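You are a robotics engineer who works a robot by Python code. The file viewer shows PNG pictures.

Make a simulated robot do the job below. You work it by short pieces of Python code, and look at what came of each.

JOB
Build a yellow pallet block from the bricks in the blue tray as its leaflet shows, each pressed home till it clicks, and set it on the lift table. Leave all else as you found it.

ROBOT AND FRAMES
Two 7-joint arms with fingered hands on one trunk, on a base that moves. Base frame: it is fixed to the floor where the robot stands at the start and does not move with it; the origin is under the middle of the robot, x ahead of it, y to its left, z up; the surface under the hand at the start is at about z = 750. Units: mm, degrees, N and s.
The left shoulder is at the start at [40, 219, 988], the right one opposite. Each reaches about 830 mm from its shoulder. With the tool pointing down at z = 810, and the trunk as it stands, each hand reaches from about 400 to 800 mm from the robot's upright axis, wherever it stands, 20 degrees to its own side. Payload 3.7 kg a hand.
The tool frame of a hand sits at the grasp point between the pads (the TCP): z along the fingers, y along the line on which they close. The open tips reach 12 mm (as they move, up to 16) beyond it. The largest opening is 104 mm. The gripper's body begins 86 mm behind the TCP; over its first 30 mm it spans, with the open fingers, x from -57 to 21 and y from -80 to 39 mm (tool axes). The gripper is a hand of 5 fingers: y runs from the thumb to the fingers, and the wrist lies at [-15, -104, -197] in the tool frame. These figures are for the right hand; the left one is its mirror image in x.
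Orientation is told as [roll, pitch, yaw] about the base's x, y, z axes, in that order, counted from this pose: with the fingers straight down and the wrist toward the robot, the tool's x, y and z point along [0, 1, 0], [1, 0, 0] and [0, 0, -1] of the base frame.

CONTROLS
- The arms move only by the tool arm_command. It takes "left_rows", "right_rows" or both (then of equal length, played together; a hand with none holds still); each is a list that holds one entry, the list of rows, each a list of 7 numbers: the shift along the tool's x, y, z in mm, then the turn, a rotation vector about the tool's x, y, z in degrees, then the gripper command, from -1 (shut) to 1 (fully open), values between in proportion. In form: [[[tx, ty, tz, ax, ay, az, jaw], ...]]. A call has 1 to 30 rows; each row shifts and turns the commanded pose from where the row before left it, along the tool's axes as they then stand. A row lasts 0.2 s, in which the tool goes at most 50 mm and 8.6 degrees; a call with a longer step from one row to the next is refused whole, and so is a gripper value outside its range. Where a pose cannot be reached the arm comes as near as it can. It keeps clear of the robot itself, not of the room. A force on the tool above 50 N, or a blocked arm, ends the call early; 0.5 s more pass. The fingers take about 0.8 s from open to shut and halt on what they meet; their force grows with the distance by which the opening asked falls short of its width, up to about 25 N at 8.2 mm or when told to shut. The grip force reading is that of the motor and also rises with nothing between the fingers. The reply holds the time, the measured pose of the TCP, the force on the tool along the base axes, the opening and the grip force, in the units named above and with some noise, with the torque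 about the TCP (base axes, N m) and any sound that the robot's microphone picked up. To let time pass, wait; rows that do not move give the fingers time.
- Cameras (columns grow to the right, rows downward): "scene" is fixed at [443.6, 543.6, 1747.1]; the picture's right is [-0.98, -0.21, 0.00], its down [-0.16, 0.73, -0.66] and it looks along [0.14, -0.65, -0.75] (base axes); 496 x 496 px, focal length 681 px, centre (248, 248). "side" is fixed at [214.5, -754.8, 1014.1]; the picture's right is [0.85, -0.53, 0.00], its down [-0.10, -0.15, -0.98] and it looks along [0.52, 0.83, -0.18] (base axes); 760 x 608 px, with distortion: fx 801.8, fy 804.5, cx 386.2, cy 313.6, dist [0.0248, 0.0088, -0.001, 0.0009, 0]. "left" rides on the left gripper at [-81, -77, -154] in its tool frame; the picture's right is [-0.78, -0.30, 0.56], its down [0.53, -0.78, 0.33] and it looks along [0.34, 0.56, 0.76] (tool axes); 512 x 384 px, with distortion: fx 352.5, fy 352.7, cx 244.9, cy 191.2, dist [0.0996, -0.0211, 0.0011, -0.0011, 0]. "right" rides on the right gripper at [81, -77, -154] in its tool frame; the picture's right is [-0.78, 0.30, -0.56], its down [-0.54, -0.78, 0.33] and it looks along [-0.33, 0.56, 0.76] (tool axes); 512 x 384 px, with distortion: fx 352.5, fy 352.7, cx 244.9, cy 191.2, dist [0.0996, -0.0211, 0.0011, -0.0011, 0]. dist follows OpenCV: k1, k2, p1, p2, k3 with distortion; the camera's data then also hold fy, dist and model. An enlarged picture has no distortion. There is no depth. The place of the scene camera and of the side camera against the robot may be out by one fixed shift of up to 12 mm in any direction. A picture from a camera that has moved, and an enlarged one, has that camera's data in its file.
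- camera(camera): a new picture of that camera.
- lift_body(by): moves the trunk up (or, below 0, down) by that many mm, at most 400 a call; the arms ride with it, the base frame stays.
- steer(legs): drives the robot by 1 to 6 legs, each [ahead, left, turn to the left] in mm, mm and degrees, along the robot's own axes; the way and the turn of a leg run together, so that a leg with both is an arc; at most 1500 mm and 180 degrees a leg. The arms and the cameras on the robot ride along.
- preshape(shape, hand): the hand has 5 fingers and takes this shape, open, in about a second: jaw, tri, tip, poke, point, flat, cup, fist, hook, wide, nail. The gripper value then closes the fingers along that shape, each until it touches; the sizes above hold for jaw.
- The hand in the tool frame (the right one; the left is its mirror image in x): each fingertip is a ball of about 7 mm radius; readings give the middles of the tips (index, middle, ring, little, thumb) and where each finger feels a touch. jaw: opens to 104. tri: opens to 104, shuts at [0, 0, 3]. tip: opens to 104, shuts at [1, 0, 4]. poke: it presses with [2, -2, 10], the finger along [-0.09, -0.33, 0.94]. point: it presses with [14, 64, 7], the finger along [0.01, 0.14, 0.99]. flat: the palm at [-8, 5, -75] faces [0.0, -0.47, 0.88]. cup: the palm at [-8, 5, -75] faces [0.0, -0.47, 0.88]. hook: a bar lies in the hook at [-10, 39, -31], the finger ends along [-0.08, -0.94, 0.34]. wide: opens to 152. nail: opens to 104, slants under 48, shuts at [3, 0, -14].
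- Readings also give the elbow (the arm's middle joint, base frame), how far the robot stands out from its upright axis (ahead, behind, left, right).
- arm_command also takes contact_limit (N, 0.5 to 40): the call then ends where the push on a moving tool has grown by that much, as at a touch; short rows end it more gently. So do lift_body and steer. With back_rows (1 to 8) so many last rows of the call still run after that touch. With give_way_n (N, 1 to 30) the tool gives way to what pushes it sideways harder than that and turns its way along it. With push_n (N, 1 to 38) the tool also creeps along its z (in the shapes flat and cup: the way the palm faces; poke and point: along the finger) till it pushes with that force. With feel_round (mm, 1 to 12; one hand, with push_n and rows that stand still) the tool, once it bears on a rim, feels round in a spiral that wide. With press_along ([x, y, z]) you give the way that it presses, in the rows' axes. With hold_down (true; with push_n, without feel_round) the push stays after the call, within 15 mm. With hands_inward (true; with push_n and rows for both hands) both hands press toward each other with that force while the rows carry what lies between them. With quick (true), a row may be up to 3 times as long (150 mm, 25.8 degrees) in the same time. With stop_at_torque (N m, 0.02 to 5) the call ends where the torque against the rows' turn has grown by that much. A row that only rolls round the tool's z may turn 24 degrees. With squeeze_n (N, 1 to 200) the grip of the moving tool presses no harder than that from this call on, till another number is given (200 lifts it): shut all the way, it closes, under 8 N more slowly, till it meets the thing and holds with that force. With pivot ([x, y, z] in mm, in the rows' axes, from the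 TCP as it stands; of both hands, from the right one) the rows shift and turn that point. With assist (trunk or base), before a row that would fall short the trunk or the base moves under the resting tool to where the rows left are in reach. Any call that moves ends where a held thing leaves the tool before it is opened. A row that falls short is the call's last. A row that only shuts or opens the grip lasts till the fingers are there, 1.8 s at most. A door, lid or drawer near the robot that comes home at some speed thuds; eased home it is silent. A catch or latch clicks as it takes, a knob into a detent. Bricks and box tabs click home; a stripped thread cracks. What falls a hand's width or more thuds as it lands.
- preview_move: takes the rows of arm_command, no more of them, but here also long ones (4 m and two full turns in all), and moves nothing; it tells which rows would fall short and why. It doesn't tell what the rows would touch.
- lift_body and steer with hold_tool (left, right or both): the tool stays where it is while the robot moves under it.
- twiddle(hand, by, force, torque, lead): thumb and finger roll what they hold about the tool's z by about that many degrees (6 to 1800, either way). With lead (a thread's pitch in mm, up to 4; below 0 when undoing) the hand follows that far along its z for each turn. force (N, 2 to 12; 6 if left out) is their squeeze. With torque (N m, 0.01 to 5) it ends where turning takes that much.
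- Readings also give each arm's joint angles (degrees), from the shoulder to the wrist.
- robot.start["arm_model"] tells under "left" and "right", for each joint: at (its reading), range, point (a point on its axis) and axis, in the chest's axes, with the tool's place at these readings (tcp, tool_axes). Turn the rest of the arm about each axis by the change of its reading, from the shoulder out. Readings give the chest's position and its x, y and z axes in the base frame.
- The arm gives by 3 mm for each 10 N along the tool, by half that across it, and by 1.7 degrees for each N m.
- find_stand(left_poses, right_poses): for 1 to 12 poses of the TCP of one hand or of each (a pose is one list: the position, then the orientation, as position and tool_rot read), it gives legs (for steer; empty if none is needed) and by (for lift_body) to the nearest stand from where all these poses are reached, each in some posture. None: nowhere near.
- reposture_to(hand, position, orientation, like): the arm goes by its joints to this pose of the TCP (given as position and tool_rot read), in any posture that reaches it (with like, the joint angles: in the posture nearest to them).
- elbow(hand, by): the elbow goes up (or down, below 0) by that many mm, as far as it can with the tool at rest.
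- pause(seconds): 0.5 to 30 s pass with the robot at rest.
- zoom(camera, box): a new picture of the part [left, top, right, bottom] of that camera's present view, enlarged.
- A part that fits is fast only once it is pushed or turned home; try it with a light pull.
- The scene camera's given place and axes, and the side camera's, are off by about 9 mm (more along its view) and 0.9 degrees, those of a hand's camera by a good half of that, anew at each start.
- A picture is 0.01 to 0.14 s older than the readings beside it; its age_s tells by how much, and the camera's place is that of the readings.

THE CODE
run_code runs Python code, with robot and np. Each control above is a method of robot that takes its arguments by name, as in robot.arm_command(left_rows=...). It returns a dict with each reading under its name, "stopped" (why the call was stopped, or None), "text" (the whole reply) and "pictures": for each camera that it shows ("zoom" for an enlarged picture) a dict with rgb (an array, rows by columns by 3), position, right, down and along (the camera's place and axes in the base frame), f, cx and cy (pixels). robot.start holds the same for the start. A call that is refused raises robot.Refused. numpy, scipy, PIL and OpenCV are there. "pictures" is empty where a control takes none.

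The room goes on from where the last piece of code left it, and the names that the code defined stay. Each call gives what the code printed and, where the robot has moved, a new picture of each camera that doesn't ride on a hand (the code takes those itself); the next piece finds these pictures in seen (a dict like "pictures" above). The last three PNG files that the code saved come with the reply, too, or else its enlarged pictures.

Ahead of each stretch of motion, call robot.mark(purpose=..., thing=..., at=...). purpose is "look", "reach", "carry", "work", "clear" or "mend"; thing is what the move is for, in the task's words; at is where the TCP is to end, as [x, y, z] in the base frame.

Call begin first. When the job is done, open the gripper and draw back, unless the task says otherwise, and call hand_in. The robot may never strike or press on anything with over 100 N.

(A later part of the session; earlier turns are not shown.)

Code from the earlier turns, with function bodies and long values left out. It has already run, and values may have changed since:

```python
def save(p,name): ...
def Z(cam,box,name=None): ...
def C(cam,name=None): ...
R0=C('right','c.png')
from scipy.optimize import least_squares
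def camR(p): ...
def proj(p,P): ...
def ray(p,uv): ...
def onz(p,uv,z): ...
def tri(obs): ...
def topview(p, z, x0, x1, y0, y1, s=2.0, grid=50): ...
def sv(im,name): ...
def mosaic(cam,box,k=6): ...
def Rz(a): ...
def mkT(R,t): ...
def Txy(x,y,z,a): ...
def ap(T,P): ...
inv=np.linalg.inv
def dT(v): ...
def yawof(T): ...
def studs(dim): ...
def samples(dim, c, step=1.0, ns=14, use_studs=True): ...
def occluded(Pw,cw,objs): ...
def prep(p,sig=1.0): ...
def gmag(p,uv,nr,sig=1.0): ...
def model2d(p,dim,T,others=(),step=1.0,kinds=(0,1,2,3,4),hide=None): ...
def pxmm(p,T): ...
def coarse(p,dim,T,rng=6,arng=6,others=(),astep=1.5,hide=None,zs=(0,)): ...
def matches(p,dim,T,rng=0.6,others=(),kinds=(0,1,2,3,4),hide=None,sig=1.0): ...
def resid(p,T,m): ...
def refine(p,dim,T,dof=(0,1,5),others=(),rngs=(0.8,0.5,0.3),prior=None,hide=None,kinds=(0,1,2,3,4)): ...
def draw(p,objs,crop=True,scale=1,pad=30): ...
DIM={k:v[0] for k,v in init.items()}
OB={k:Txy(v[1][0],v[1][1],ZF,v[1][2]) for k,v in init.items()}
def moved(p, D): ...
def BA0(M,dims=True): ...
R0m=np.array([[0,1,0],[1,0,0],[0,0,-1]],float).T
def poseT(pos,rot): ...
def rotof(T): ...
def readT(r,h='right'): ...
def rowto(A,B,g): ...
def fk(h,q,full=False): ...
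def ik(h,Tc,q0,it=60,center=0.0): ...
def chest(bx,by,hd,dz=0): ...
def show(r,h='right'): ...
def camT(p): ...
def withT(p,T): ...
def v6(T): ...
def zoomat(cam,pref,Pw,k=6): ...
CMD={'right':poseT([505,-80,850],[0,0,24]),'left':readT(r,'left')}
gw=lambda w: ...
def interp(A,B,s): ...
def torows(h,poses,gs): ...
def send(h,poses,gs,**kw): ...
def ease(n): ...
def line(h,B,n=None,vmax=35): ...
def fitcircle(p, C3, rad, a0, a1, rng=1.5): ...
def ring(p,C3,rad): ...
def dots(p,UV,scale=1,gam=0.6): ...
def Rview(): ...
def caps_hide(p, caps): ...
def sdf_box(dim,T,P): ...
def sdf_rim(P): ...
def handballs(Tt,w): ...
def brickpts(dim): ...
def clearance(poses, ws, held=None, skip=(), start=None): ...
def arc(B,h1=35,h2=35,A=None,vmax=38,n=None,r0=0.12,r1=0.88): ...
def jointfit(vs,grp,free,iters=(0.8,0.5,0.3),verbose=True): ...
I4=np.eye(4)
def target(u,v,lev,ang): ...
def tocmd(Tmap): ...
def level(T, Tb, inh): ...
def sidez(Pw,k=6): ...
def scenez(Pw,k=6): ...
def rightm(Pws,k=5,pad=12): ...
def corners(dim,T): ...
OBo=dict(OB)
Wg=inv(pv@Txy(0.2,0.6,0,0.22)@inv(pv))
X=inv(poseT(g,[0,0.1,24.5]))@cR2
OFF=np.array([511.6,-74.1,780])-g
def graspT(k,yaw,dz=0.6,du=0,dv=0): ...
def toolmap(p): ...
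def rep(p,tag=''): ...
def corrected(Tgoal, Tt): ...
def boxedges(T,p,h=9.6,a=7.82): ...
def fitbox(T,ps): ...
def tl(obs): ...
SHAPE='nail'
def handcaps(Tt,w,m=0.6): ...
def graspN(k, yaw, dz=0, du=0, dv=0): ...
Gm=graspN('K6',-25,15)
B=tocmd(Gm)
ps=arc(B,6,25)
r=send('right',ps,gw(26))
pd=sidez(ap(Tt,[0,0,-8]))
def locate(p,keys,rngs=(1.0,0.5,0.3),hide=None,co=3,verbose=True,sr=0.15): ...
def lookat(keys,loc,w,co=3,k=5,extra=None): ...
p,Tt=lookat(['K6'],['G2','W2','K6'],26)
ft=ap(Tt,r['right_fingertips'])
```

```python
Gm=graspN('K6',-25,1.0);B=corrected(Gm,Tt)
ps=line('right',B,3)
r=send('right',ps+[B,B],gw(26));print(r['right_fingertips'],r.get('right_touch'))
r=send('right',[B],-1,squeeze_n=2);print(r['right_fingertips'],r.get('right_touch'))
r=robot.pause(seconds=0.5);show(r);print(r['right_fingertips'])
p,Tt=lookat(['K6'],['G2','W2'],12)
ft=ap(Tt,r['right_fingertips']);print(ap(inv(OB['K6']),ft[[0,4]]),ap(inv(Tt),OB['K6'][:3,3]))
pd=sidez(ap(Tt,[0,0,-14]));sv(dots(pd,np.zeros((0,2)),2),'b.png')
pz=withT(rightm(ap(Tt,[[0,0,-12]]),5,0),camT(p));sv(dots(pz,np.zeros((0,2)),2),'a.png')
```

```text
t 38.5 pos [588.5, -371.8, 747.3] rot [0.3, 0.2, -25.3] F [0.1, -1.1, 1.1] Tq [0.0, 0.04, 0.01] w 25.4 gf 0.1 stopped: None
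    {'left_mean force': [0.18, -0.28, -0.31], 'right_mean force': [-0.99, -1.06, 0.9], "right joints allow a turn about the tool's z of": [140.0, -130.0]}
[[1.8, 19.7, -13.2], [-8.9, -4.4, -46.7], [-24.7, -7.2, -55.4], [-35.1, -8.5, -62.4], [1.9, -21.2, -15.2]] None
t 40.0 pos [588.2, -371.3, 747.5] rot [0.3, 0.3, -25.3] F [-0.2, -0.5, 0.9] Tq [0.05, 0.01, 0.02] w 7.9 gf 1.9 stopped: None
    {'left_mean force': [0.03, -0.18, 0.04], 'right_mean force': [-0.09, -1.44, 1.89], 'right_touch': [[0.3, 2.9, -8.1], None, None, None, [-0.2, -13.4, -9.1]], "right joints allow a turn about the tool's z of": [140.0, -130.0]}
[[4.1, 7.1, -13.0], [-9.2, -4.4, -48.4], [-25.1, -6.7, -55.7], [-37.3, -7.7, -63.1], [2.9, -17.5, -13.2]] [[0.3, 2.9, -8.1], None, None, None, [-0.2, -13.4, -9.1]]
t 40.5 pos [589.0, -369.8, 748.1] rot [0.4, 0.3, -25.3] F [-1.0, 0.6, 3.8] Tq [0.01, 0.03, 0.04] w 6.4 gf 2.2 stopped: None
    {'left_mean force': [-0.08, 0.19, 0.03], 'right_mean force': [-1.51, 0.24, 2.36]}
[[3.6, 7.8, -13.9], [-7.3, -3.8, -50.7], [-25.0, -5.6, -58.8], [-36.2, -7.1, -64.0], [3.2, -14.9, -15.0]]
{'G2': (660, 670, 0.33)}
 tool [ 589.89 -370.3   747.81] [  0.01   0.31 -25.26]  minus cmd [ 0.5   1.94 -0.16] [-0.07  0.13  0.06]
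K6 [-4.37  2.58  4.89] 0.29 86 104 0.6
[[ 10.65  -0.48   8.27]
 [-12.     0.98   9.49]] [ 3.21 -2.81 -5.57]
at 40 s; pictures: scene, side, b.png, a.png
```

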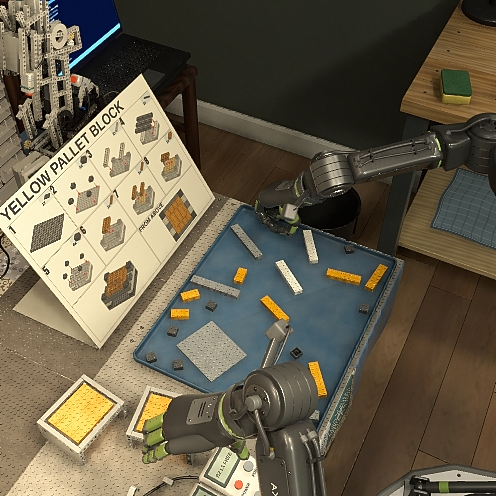

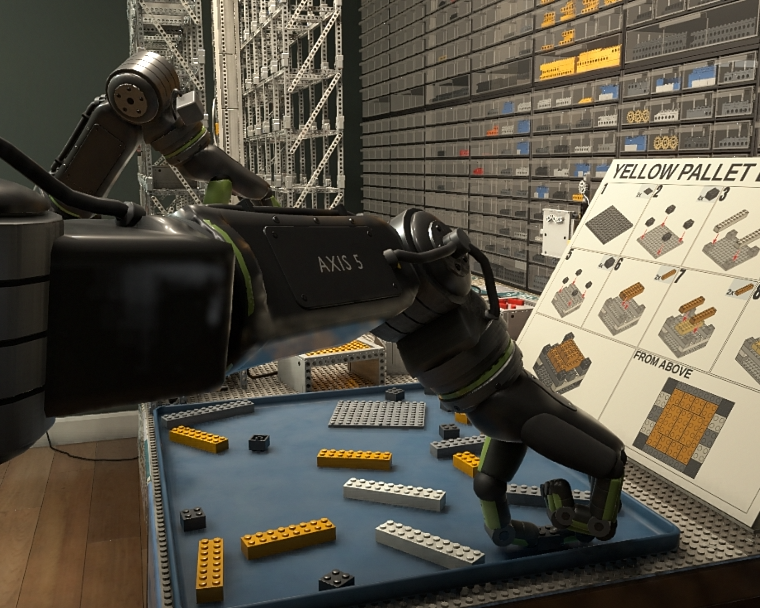

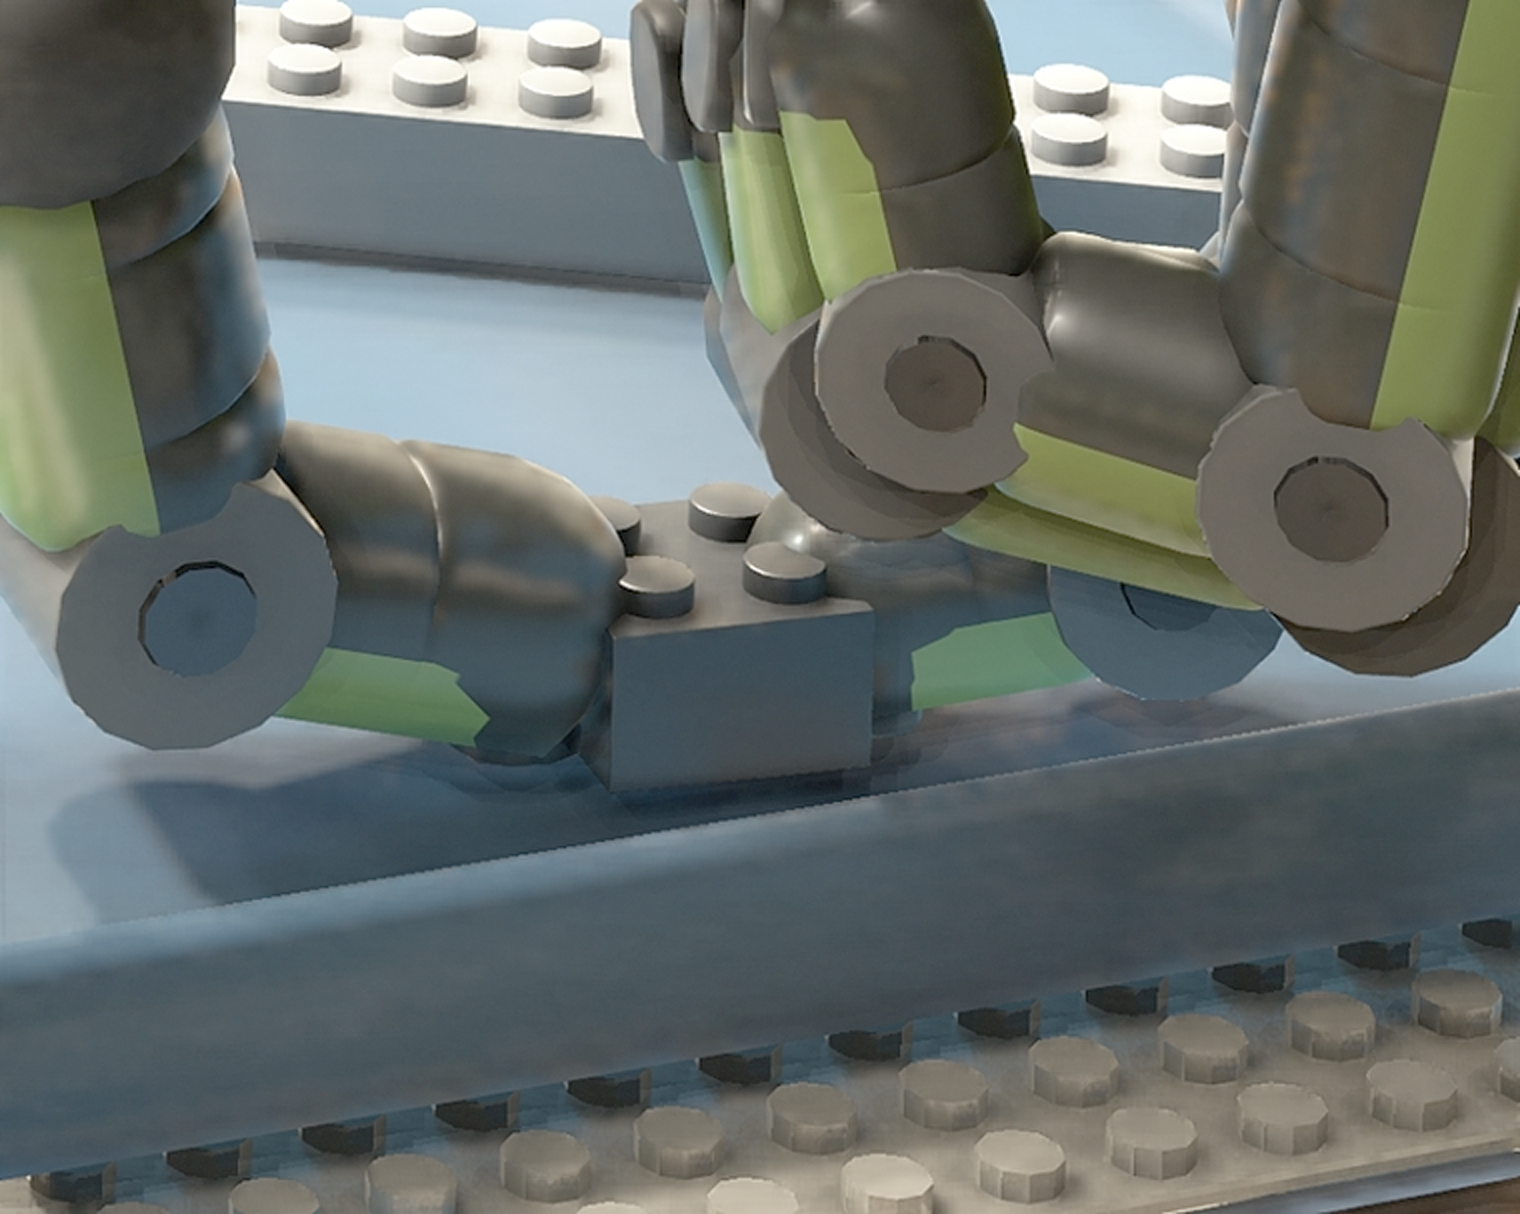

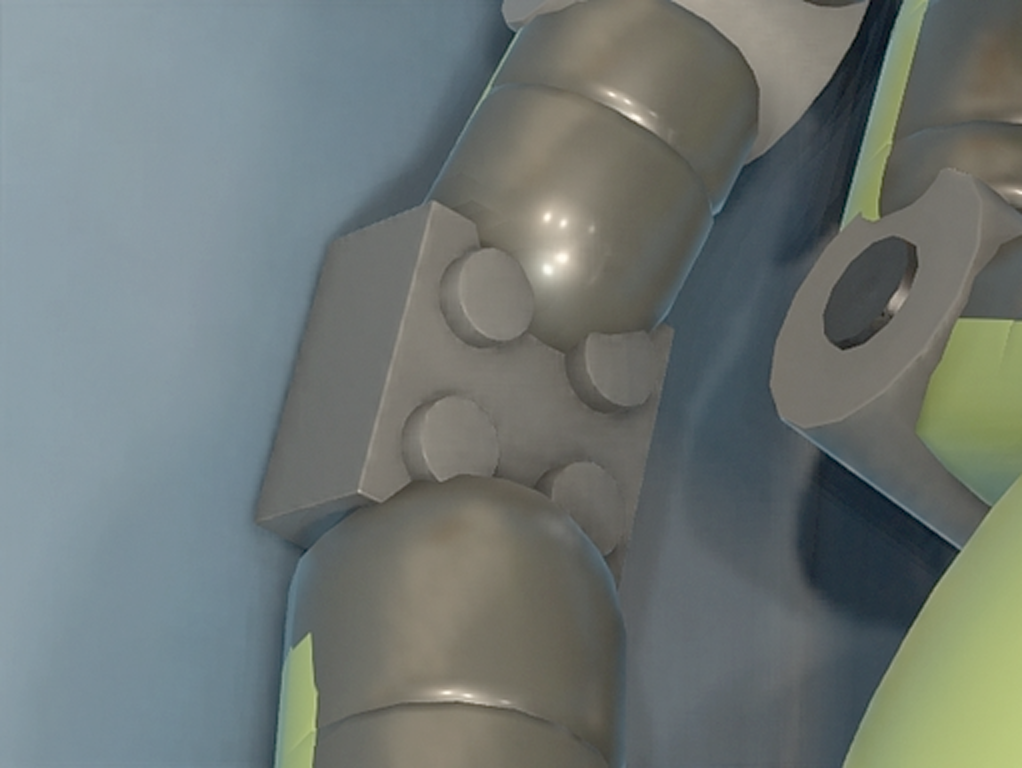

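```python
robot.mark(purpose='carry',thing='black 2x2 brick',at=[655,-110,752])
A=CMD['right']
r=send('right',[Txy(0,0,3,0)@A,Txy(0,0,7,0)@A,Txy(0,0,10,0)@A],-1);print(r['right_fingertips'],r.get('right_touch'))
Tt=mkT(np.eye(3),-OFF)@CMD['right']
pd=sidez(ap(Tt,[0,0,-10]));sv(dots(pd,np.zeros((0,2)),2),'b.png')
pz=rightm(ap(Tt,[[0,0,-12]]),5,0);sv(dots(pz,np.zeros((0,2)),2),'a.png')
```

```text
t 41.5 pos [589.6, -372.1, 757.8] rot [0.3, 0.2, -25.3] F [0.2, -0.5, -0.3] Tq [0.01, 0.0, 0.01] w 5.9 gf 1.7 stopped: None
    {'right_touch': [[3.1, 4.7, -13.1], None, None, None, [3.3, -12.6, -14.3]], "right joints allow a turn about the tool's z of": [140.0, -130.0]}
[[3.5, 6.3, -13.9], [-7.3, -3.8, -50.7], [-25.0, -5.6, -58.8], [-35.9, -7.8, -64.7], [3.2, -14.9, -15.0]] [[3.1, 4.7, -13.1], None, None, None, [3.3, -12.6, -14.3]]
at 41 s; pictures: scene, side, b.png, a.png
```

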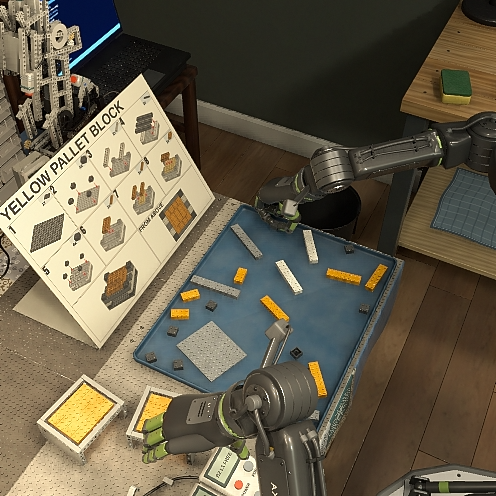

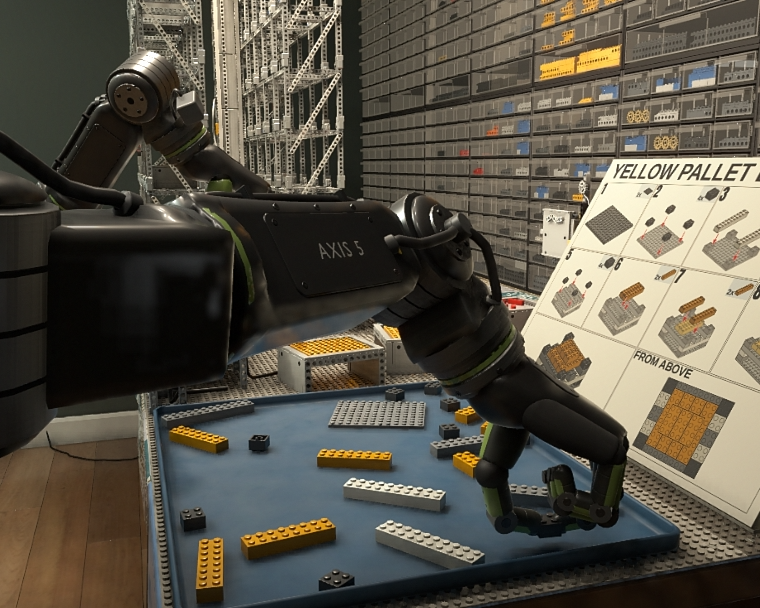

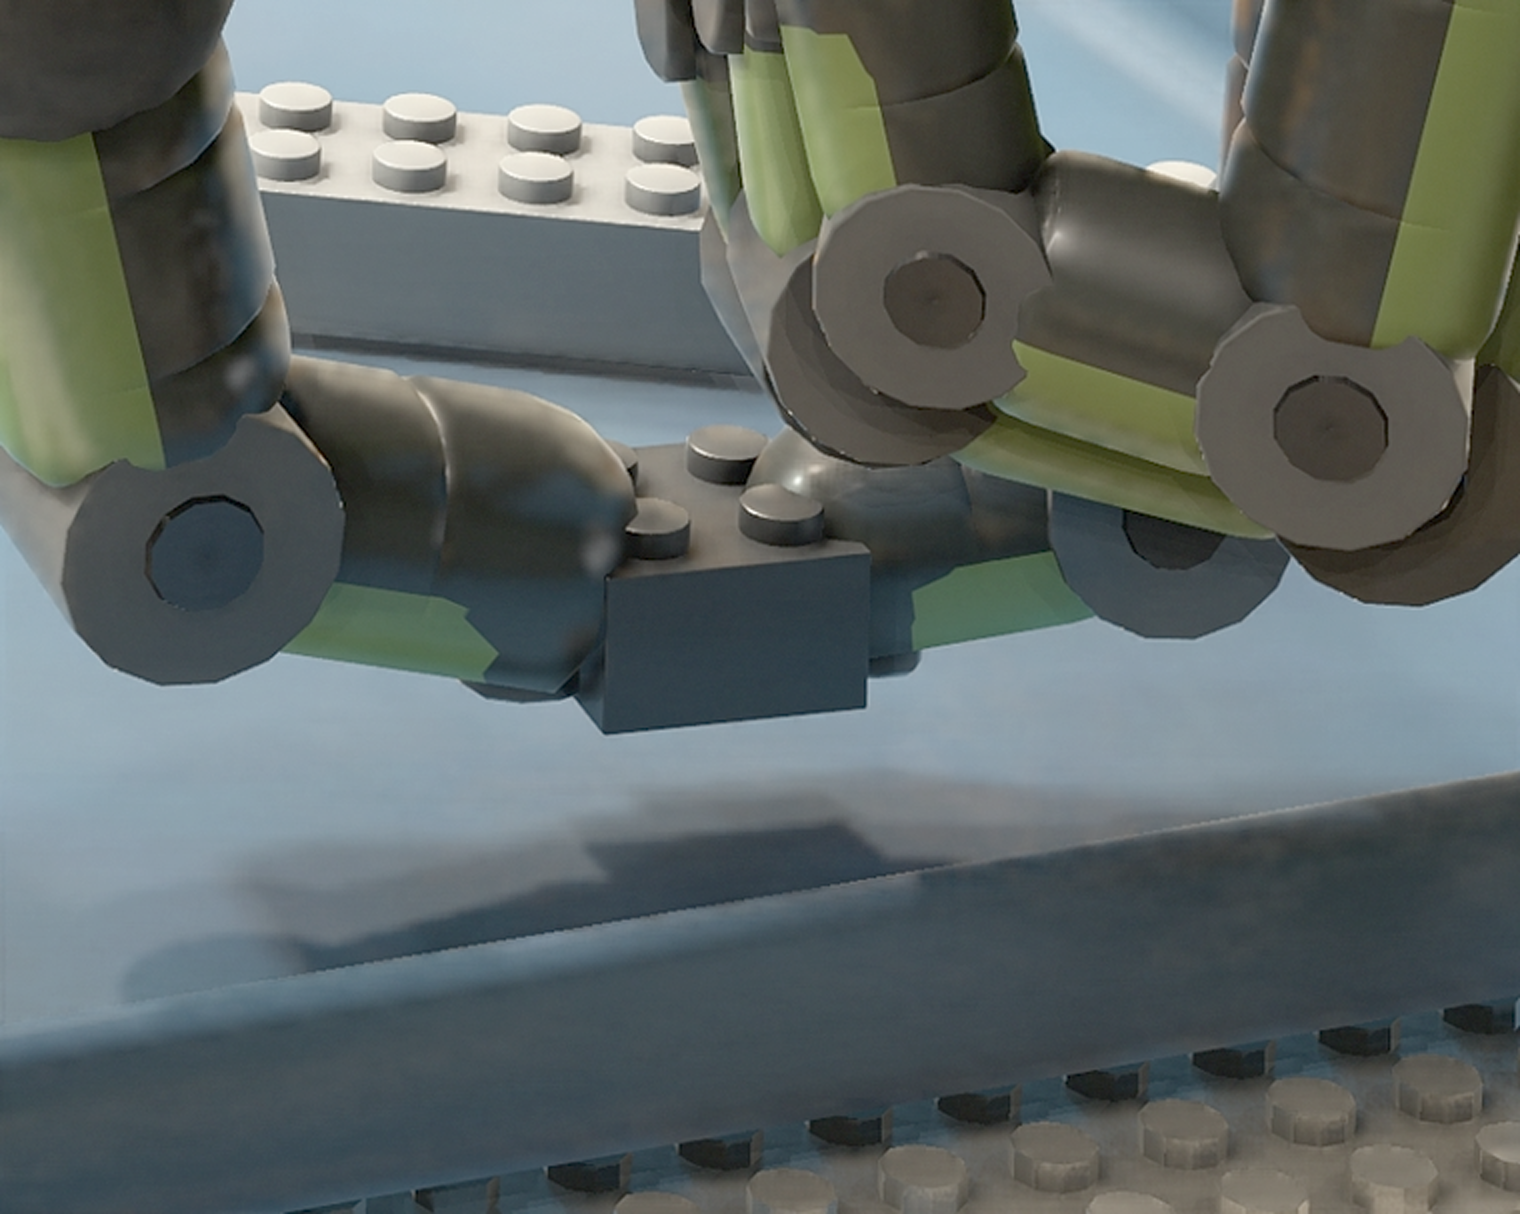

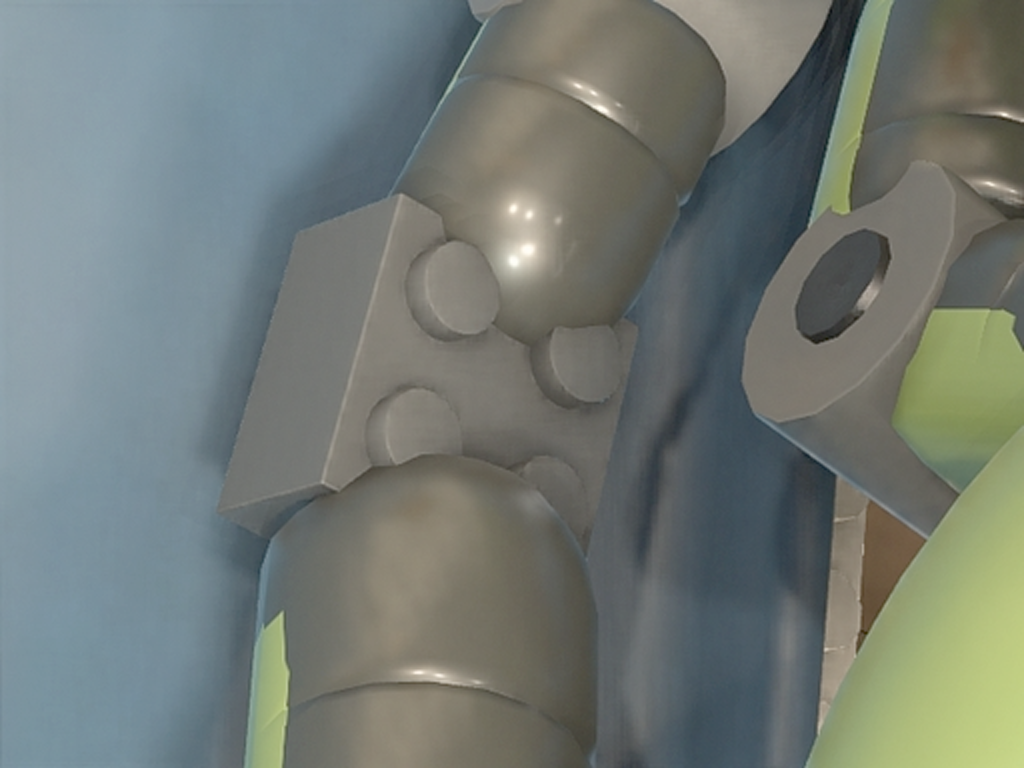

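```python
K6floor=OB['K6'].copy();Tt_floor=toolmap(p);INH0=inv(Tt_floor)@K6floor
def tipcaps(Tt,ft,m=0.5):
    # hand capsules with the measured tips
    w=ft[0][1]-ft[4][1]-15;c=(ft[0][1]+ft[4][1])/2
    return handcaps(Tt@mkT(np.eye(3),[(ft[0][0]+ft[4][0])/2-(1.8 if SHAPE=='nail' else 0),c,0]),w,m)
def heldfit(k,inh,loc,ft,side=True,scene=False,k_=5,co=3,sig=(2,2,2,6,6,6),draw_=True,search=0):
    Tt=mkT(np.eye(3),-OFF)@CMD['right']
    P=np.concatenate([corners(DIM[j],OB[j]) for j in loc]+[corners(DIM[k],Tt@inh)])
    pr=rightm(P,k_);prep(pr);OB[k]=Tt@inh
    hd=caps_hide(pr,tipcaps(Tt,ft));p=locate(pr,loc,co=co,hide=hd);Tt=rep(p);hd=caps_hide(p,tipcaps(Tt,ft))
    T=Tt@inh
    if search: T,s=coarse(p,DIM[k],T,rng=search,arng=8 if DIM[k][0]<5 else 4,astep=2 if DIM[k][0]<5 else 1,hide=hd)
    pv=mkT(np.eye(3),T[:3,3]);vs=[dict(p=p,hide=hd,sig=[0]*6,tag='R',piv=pv,skip=['rest'])]
    if side: vs.append(dict(p=sidez(T[:3,3]),hide=hd,sig=[0]*6,tag='D',piv=pv,skip=['rest']))
    if scene: vs.append(dict(p=scenez(T[:3,3]),hide=hd,sig=[0]*6,tag='S',piv=pv,skip=['rest']))
    rest=[(DIM[j],OB[j]) for j in OB if j!=k and np.linalg.norm(OB[j][:3,3]-T[:3,3])<130]
    ps_,G,Dv,Ms=jointfit(vs,{k:([(DIM[k],I4)],T),'rest':(rest,I4)},{k:sig},iters=(1.5,1.0,0.6,0.4,0.3))
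    OB[k]=G[k];inh=inv(Tt)@G[k]
    print('in hand',v6(inh@mkT(R0m,[0,0,0])),' tips in brick',ap(inv(inh),np.array(ft)[[0,4]]).round(1).tolist())
    if draw_:
        for v,n in zip(vs,'abc'):
            uv=model2d(v['p'],DIM[k],G[k],rest,hide=hd)[1];im=dots(v['p'],uv,2);c=proj(v['p'],corners(DIM[k],G[k]))*2
            a=np.maximum(c.min(0)-220,0).astype(int);b=(c.max(0)+220).astype(int);sv(im[a[1]:b[1],a[0]:b[0]],n+'.png')
    return p,Tt,inh
print(v6(INH0@mkT(R0m,[0,0,0])))
p,Tt,INH=heldfit('K6',INH0,['G2'],r['right_fingertips'],search=2)
```

```text
[ 3.21 -2.81 -5.57 -0.31 -0.02 -4.69]
{'G2': (664, 670, 0.34)}
 tool [ 590.18 -371.35  757.11] [ -0.07   0.33 -25.32]  minus cmd [ 0.79  0.89 -0.85] [-0.15  0.15 -0.01]
[('R', 'K6', 76, 77, 0.64), ('D', 'K6', 63, 69, 0.43)]
in hand [ 3.21 -3.21 -5.55 -0.69  0.03 -3.34]  tips in brick [[9.6, -0.3, 8.2], [-11.6, 0.7, 9.6]]
at 41 s; pictures: a.png, b.png
```

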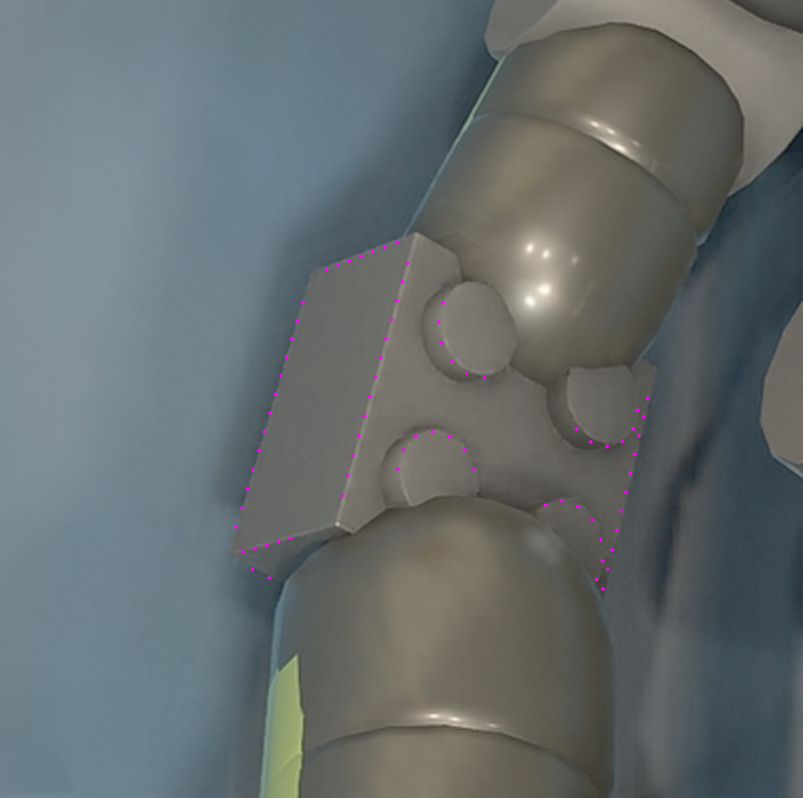

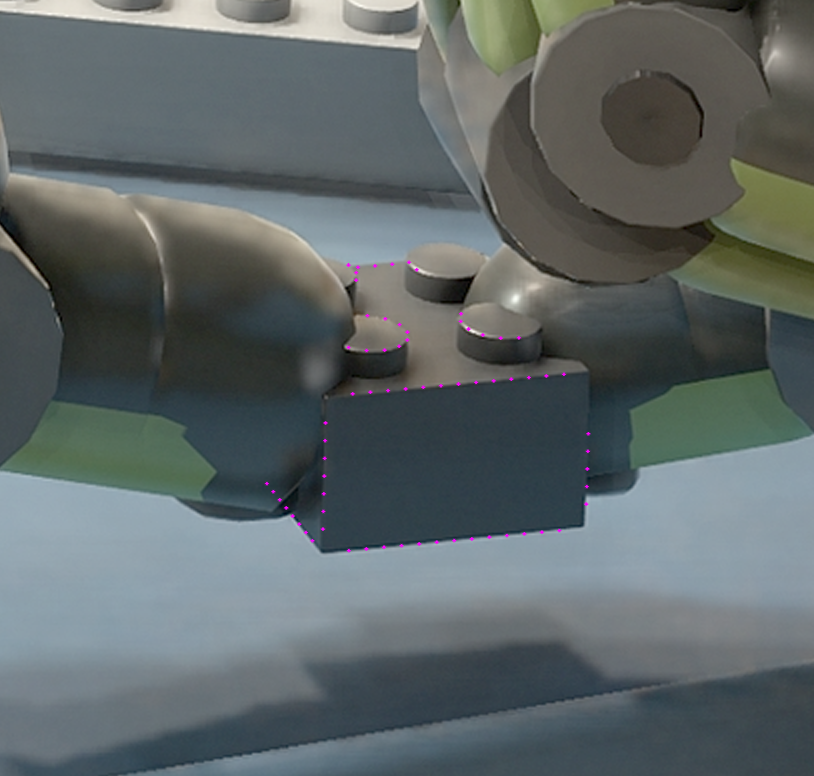

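```python
TG=target(40,-32,0,0)
B=tocmd(level(None,Txy(0,0,6.0,0)@TG,INH));print(B[:3,3],rotof(B))
ps=arc(B,24,28,vmax=32);print(clearance(ps,6,('K6',INH)));print(clearance([Txy(0,0,-5,0)@B],24,skip=['P'],start=B))
pre=robot.preview_move(right_rows=[torows('right',ps,[-1]*len(ps))])['text'];print(pre[:60])
if pre.startswith('every'):
    robot.mark(purpose='carry',thing='black 2x2 brick',at=[float(v) for v in B[:3,3]-[0,0,5]])
    r=send('right',ps,-1);print(r['right_fingertips'])
    p,Tt,INH=heldfit('K6',INH,['P'],r['right_fingertips'],search=2)
    print('error to target',v6(inv(TG)@OB['K6']))
```

```text
[ 655.8  -113.59  757.05] [  0.     0.   -39.44]
[(9.9, 'rim'), (15.4, 'rim'), (27.1, 'rim'), (20.8, 'G2'), (21.1, 'G2'), (23.2, 'G2'), (24.2, 'y3'), (23.5, 'G1'), (22.0, 'G1'), (18.5, 'K4'), (14.6, 'K4'), (11.2, 'P'), (4.2, 'P')]
[(5.3, 'K4')]
every row is in reach
right fingertips at the last pose, as 
t 44.5 pos [653.0, -112.1, 756.6] rot [0.0, 0.1, -39.5] F [-0.3, 0.2, 0.7] Tq [0.02, 0.03, 0.0] w 5.9 gf 2.0 stopped: None
    {'right_touch': [[3.8, 4.3, -13.6], None, None, None, [3.2, -11.2, -16.0]], "right joints allow a turn about the tool's z of": [80.0, -150.0]}
[[3.5, 6.3, -13.9], [-7.3, -3.8, -50.7], [-25.0, -5.6, -58.8], [-35.9, -7.8, -64.7], [3.2, -14.9, -15.0]]
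{'P': (1369, 1427, 0.2)}
 tool [ 656.08 -111.57  755.71] [  0.04  -0.05 -39.27]  minus cmd [ 0.28  2.03 -1.34] [ 0.04 -0.05  0.16]
[('R', 'K6', 70, 79, 0.34), ('D', 'K6', 61, 65, 0.37)]
in hand [ 3.41 -3.18 -5.89 -0.59 -0.17 -3.72]  tips in brick [[9.5, -0.5, 7.9], [-11.6, 0.5, 9.2]]
error to target [-0.95  1.98  5.   -0.15 -0.64  0.55]
at 44 s; pictures: scene, side, a.png, b.png
```

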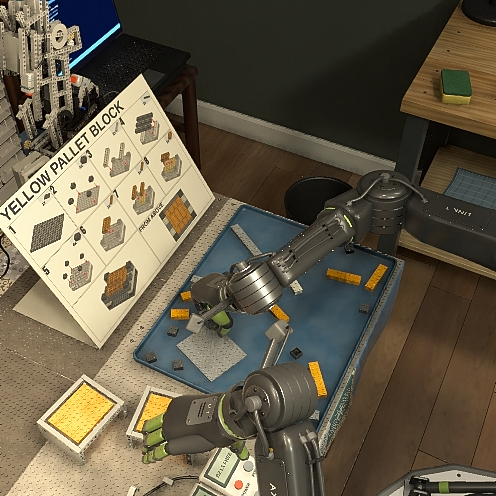

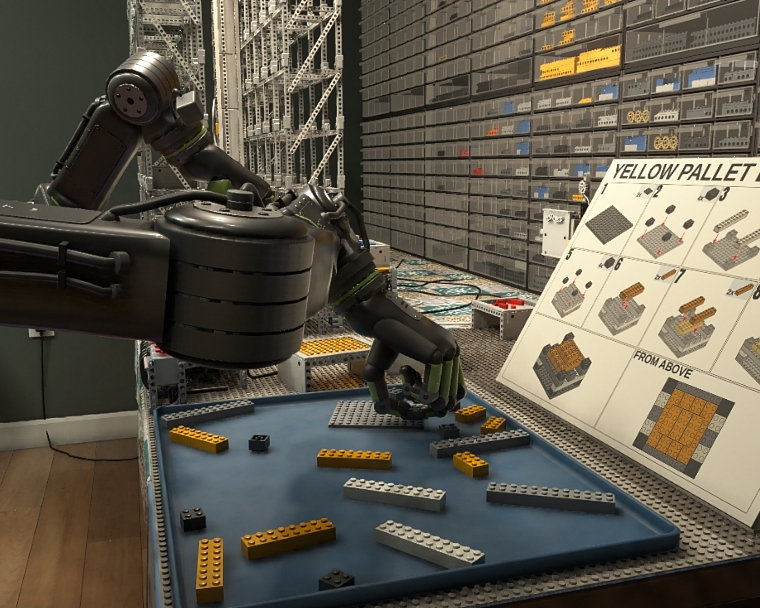

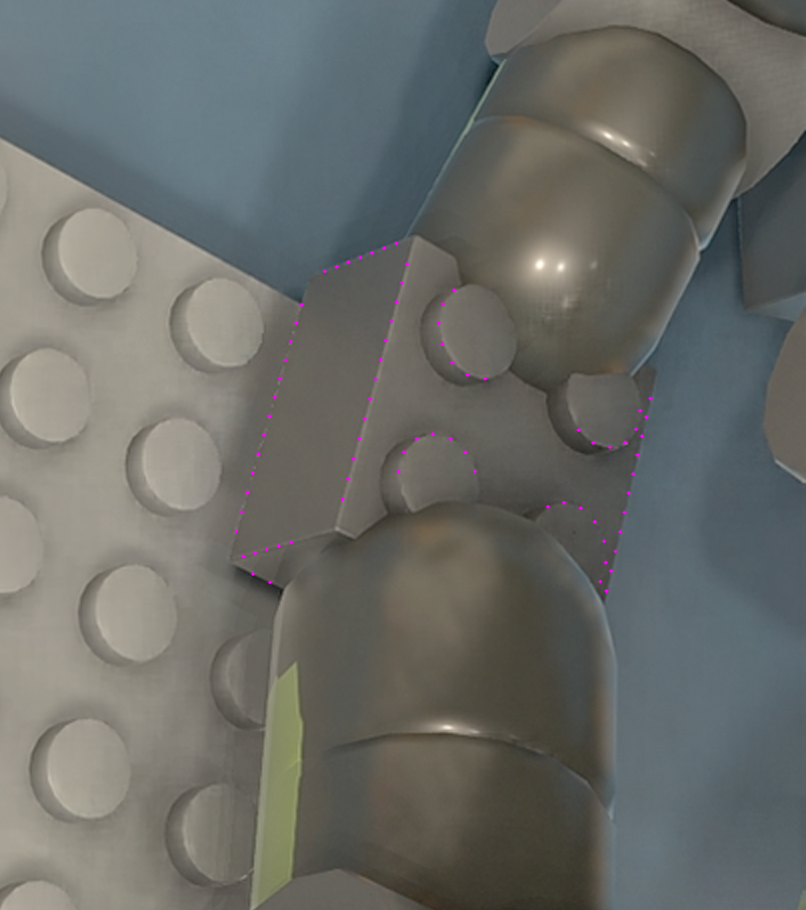

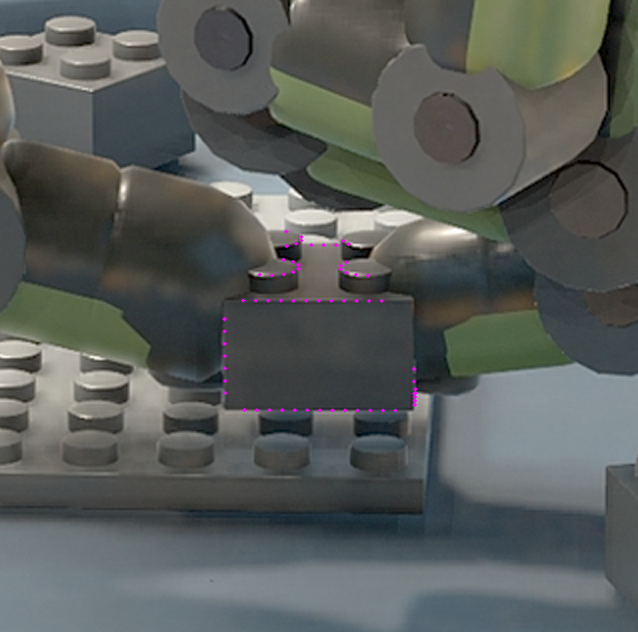

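```python
def align(k,TG,dz,Tt,inh,tilt=False):
    Tb=Txy(0,0,dz,0)@TG
    if tilt: goal=Tb@inv(inh)
    else:
        cur=Tt@inh;R=Rz(yawof(Tb)-yawof(cur))@Tt[:3,:3];goal=mkT(R,Tb[:3,3]-R@inh[:3,3])
    return corrected(goal,Tt)
B=align('K6',TG,2.5,Tt,INH)
r=send('right',line('right',B,2)+[B],-1)
p,Tt,INH=heldfit('K6',INH,['P'],r['right_fingertips'],co=1.5)
print('error to target',v6(inv(TG)@OB['K6']))
```

```text
t 45.2 pos [652.9, -114.3, 753.3] rot [-0.2, 0.1, -39.9] F [0.9, -0.2, 0.7] Tq [0.01, 0.02, -0.01] w 5.9 gf 1.9 stopped: None
    {'right_touch': [[3.8, 4.7, -12.7], None, None, None, [2.2, -12.5, -15.0]], "right joints allow a turn about the tool's z of": [80.0, -150.0]}
{'P': (991, 1405, 0.63)}
 tool [ 655.97 -113.56  755.27] [ -0.02   0.18 -39.89]  minus cmd [0.61 2.2  0.72] [-0.02  0.18  0.1 ]
[('R', 'K6', 74, 79, 0.24), ('D', 'K6', 34, 60, 0.75)]
in hand [ 3.49 -3.14 -6.06 -1.33 -0.23 -4.08]  tips in brick [[9.6, -0.7, 7.6], [-11.5, 0.5, 9.2]]
error to target [ 0.25  0.42  4.74 -0.28 -1.14  0.29]
at 45 s; pictures: scene, side, a.png, b.png
```

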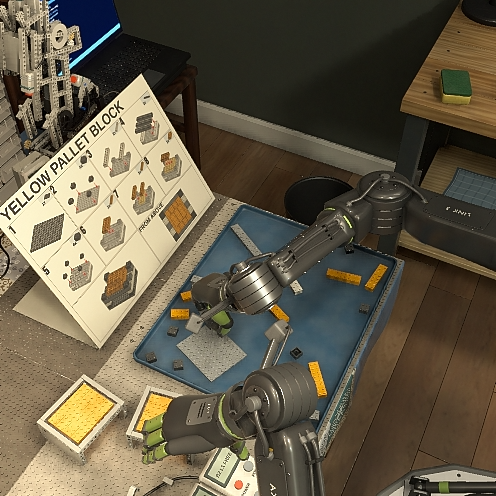

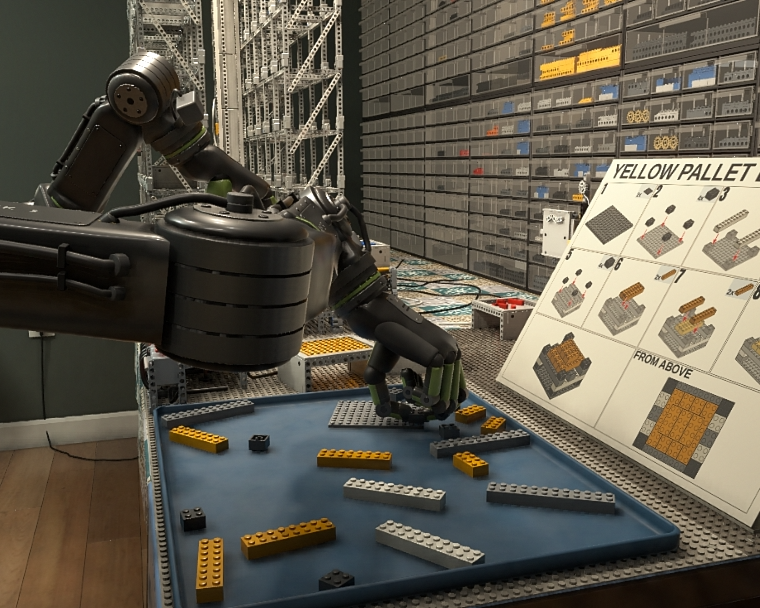

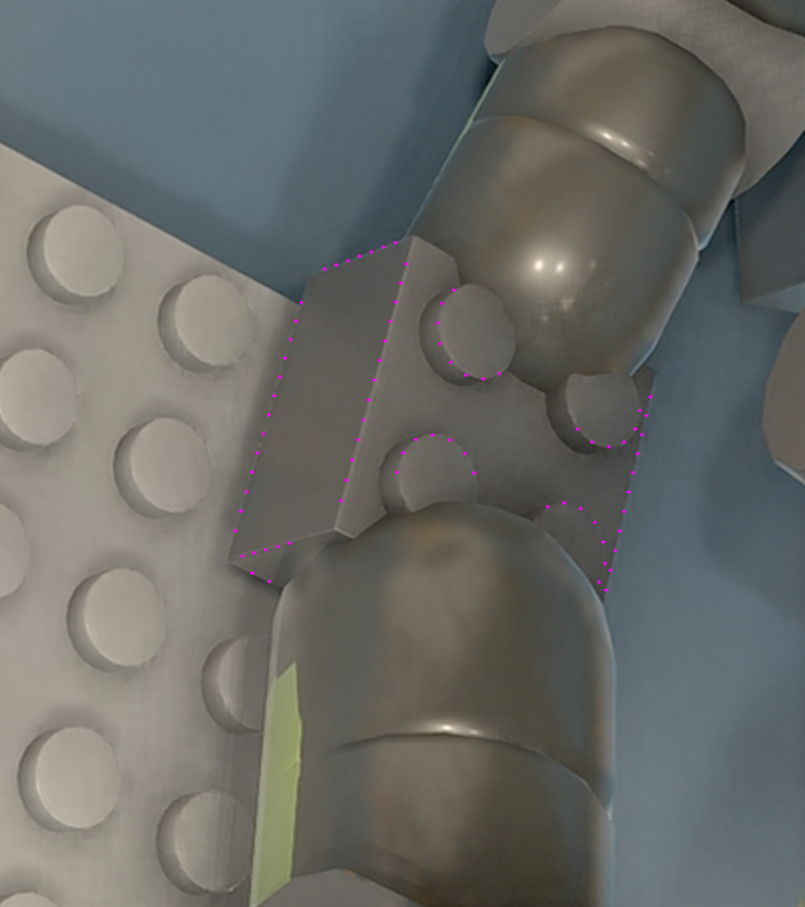

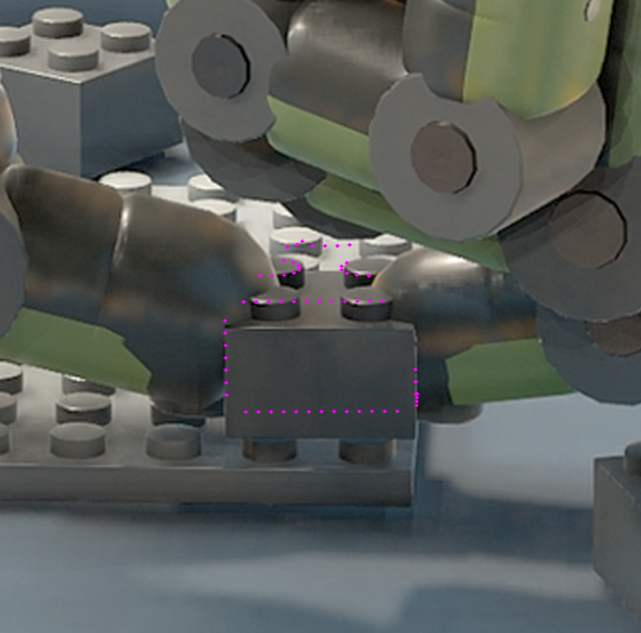

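```python
ERR=np.array([0.28,2.03,-1.34])
def guessT(): return mkT(np.eye(3),ERR-OFF)@CMD['right']
def rightm(Pws,k=5,pad=12):
    pr=withT(R0,guessT()@X);u=proj(pr,Pws)
    box=np.r_[np.maximum(u.min(0)-pad,0),np.minimum(u.max(0)+pad,[380,384])]
    return withT(mosaic('right',list(box),k),camT(pr))
ERRS=[]
def rep(p,tag=''):
    global ERR
    Tt=toolmap(p);e=tocmd(Tt);ERR=e[:3,3]-CMD['right'][:3,3];ERRS.append((CMD['right'].copy(),Tt.copy()))
    print(tag,'tool',e[:3,3],rotof(e),' minus cmd',ERR,rotof(e)-rotof(CMD['right']));return Tt
import inspect
def heldfit(k,inh,loc,ft,side=True,scene=False,k_=5,co=3,sig=(2,2,2,6,6,6),draw_=True,search=0):
    Tt=guessT()
    P=np.concatenate([corners(DIM[j],OB[j]) for j in loc]+[corners(DIM[k],Tt@inh)])
    pr=rightm(P,k_);prep(pr);OB[k]=Tt@inh
    hd=caps_hide(pr,tipcaps(Tt,ft));p=locate(pr,loc,co=co,hide=hd);Tt=rep(p);hd=caps_hide(p,tipcaps(Tt,ft))
    T=Tt@inh
    if search: T,s=coarse(p,DIM[k],T,rng=search,arng=8 if DIM[k][0]<5 else 4,astep=2 if DIM[k][0]<5 else 1,hide=hd)
    pv=mkT(np.eye(3),T[:3,3]);vs=[dict(p=p,hide=hd,sig=[0]*6,tag='R',piv=pv,skip=['rest'])]
    if side: vs.append(dict(p=sidez(T[:3,3]),hide=hd,sig=[0]*6,tag='D',piv=pv,skip=['rest']))
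    if scene: vs.append(dict(p=scenez(T[:3,3]),hide=hd,sig=[0]*6,tag='S',piv=pv,skip=['rest']))
    rest=[(DIM[j],OB[j]) for j in OB if j!=k and np.linalg.norm(OB[j][:3,3]-T[:3,3])<130]
    ps_,G,Dv,Ms=jointfit(vs,{k:([(DIM[k],I4)],T),'rest':(rest,I4)},{k:sig},iters=(1.5,1.0,0.6,0.4,0.3))
    OB[k]=G[k];inh=inv(Tt)@G[k]
    print('in hand',v6(inh@mkT(R0m,[0,0,0])),' tips in brick',ap(inv(inh),np.array(ft)[[0,4]]).round(1).tolist())
    if draw_:
        for v,n in zip(vs,'abc'):
            uv=np.concatenate([model2d(v['p'],DIM[k],G[k],rest,hide=hd)[1]]+[model2d(v['p'],DIM[j],OB[j],[(DIM[k],G[k])]+rest,hide=hd)[1] for j in loc]);im=dots(v['p'],uv,2);c=proj(v['p'],corners(DIM[k],G[k]))*2
            a=np.maximum(c.min(0)-220,0).astype(int);b=(c.max(0)+220).astype(int);sv(im[a[1]:b[1],a[0]:b[0]],n+'.png')
    return p,Tt,inh
p,Tt,INH=heldfit('K6',INH,['P'],r['right_fingertips'])
print('error to target',v6(inv(TG)@OB['K6']))
```

```text
{'P': (1336, 1364, 0.21)}
 tool [ 655.99 -113.79  753.18] [ -0.05   0.04 -39.84]  minus cmd [ 0.64  1.96 -1.36] [-0.05  0.04  0.15]
[('R', 'K6', 72, 78, 0.28), ('D', 'K6', 55, 65, 0.68)]
in hand [ 3.38 -3.18 -5.87 -0.58 -0.17 -3.7 ]  tips in brick [[9.6, -0.5, 7.9], [-11.6, 0.5, 9.3]]
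error to target [ 0.34  0.15  2.46 -0.24 -0.53 -0.04]
at 45 s; pictures: a.png, b.png
```

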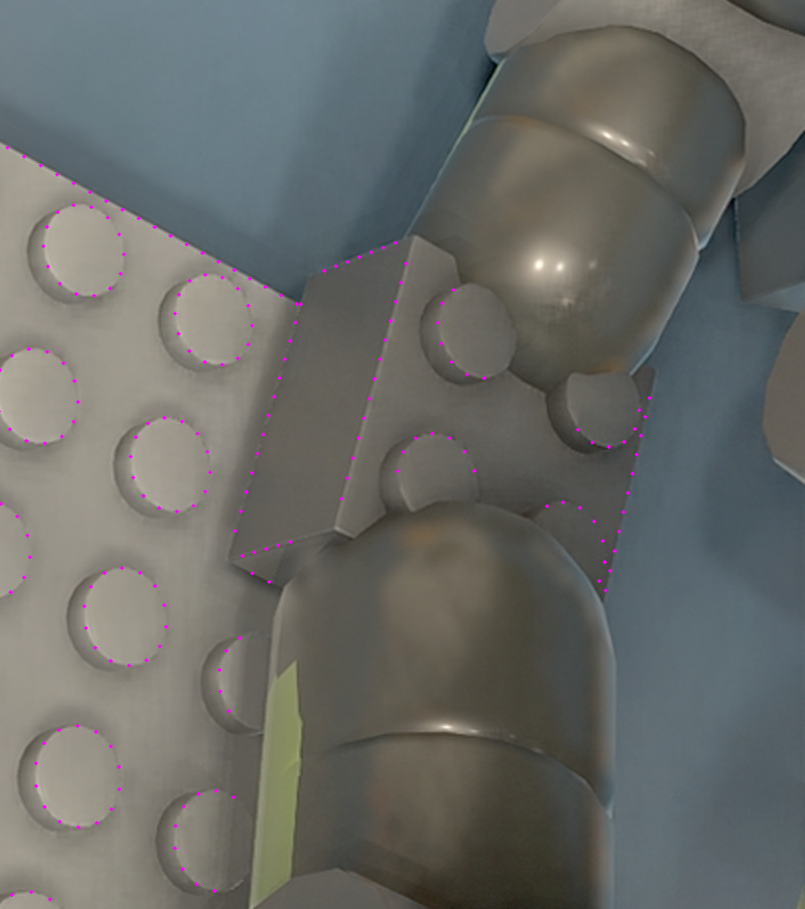

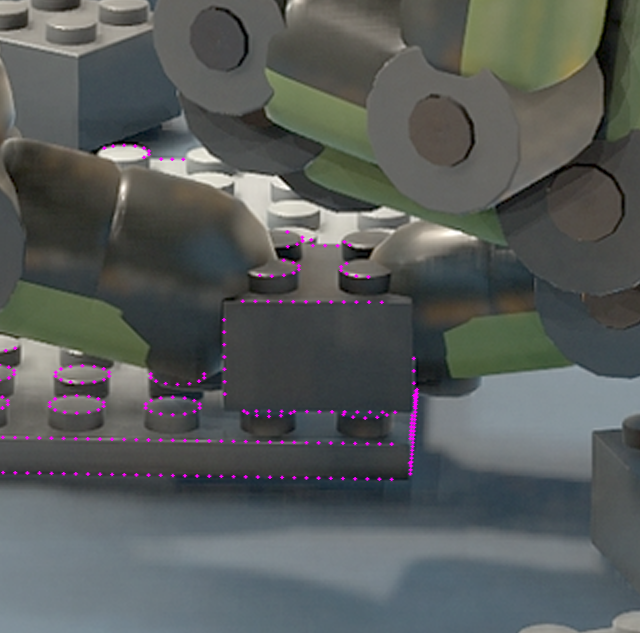

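```python
robot.mark(purpose='work',thing='black 2x2 brick',at=[float(v) for v in CMD['right'][:3,3]-[0,0,2.3]])
B1=align('K6',TG,2.0,Tt,INH);B2=Txy(0,0,-1.8,0)@B1
r=send('right',[B1,interp(B1,B2,0.5),B2,B2,B2],-1);print(r['right_fingertips'])
p,Tt,INH=heldfit('K6',INH,['P'],r['right_fingertips'])
print('error to target',v6(inv(TG)@OB['K6']))
```

```text
t 46.3 pos [654.8, -114.7, 752.3] rot [-0.1, 0.1, -39.9] F [-0.4, -0.1, 1.1] Tq [0.02, -0.02, 0.05] w 5.9 gf 2.2 stopped: None
    {'left_mean force': [0.04, -0.06, -0.27], 'right_mean force': [-0.73, 0.38, 1.17], 'right_touch': [[3.3, 3.8, -14.3], None, None, None, [2.4, -12.1, -15.1]], "right joints allow a turn about the tool's z of": [80.0, -150.0]}
[[3.5, 6.3, -13.9], [-7.3, -3.8, -50.7], [-25.0, -5.6, -58.8], [-35.9, -7.8, -64.7], [3.2, -14.9, -15.0]]
{'P': (1304, 1345, 0.21)}
 tool [ 655.78 -114.35  752.19] [ -0.03   0.   -39.75]  minus cmd [ 0.78  1.32 -0.09] [-0.03  0.    0.2 ]
[('R', 'K6', 70, 78, 0.33), ('D', 'K6', 62, 66, 0.42)]
in hand [ 3.74 -3.78 -5.65  2.2  -0.12 -3.57]  tips in brick [[9.7, -0.9, 8.6], [-11.5, 0.1, 8.9]]
error to target [-0.09 -0.05  1.24 -0.08  2.21 -0.07]
at 46 s; pictures: scene, side, a.png, b.png
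```

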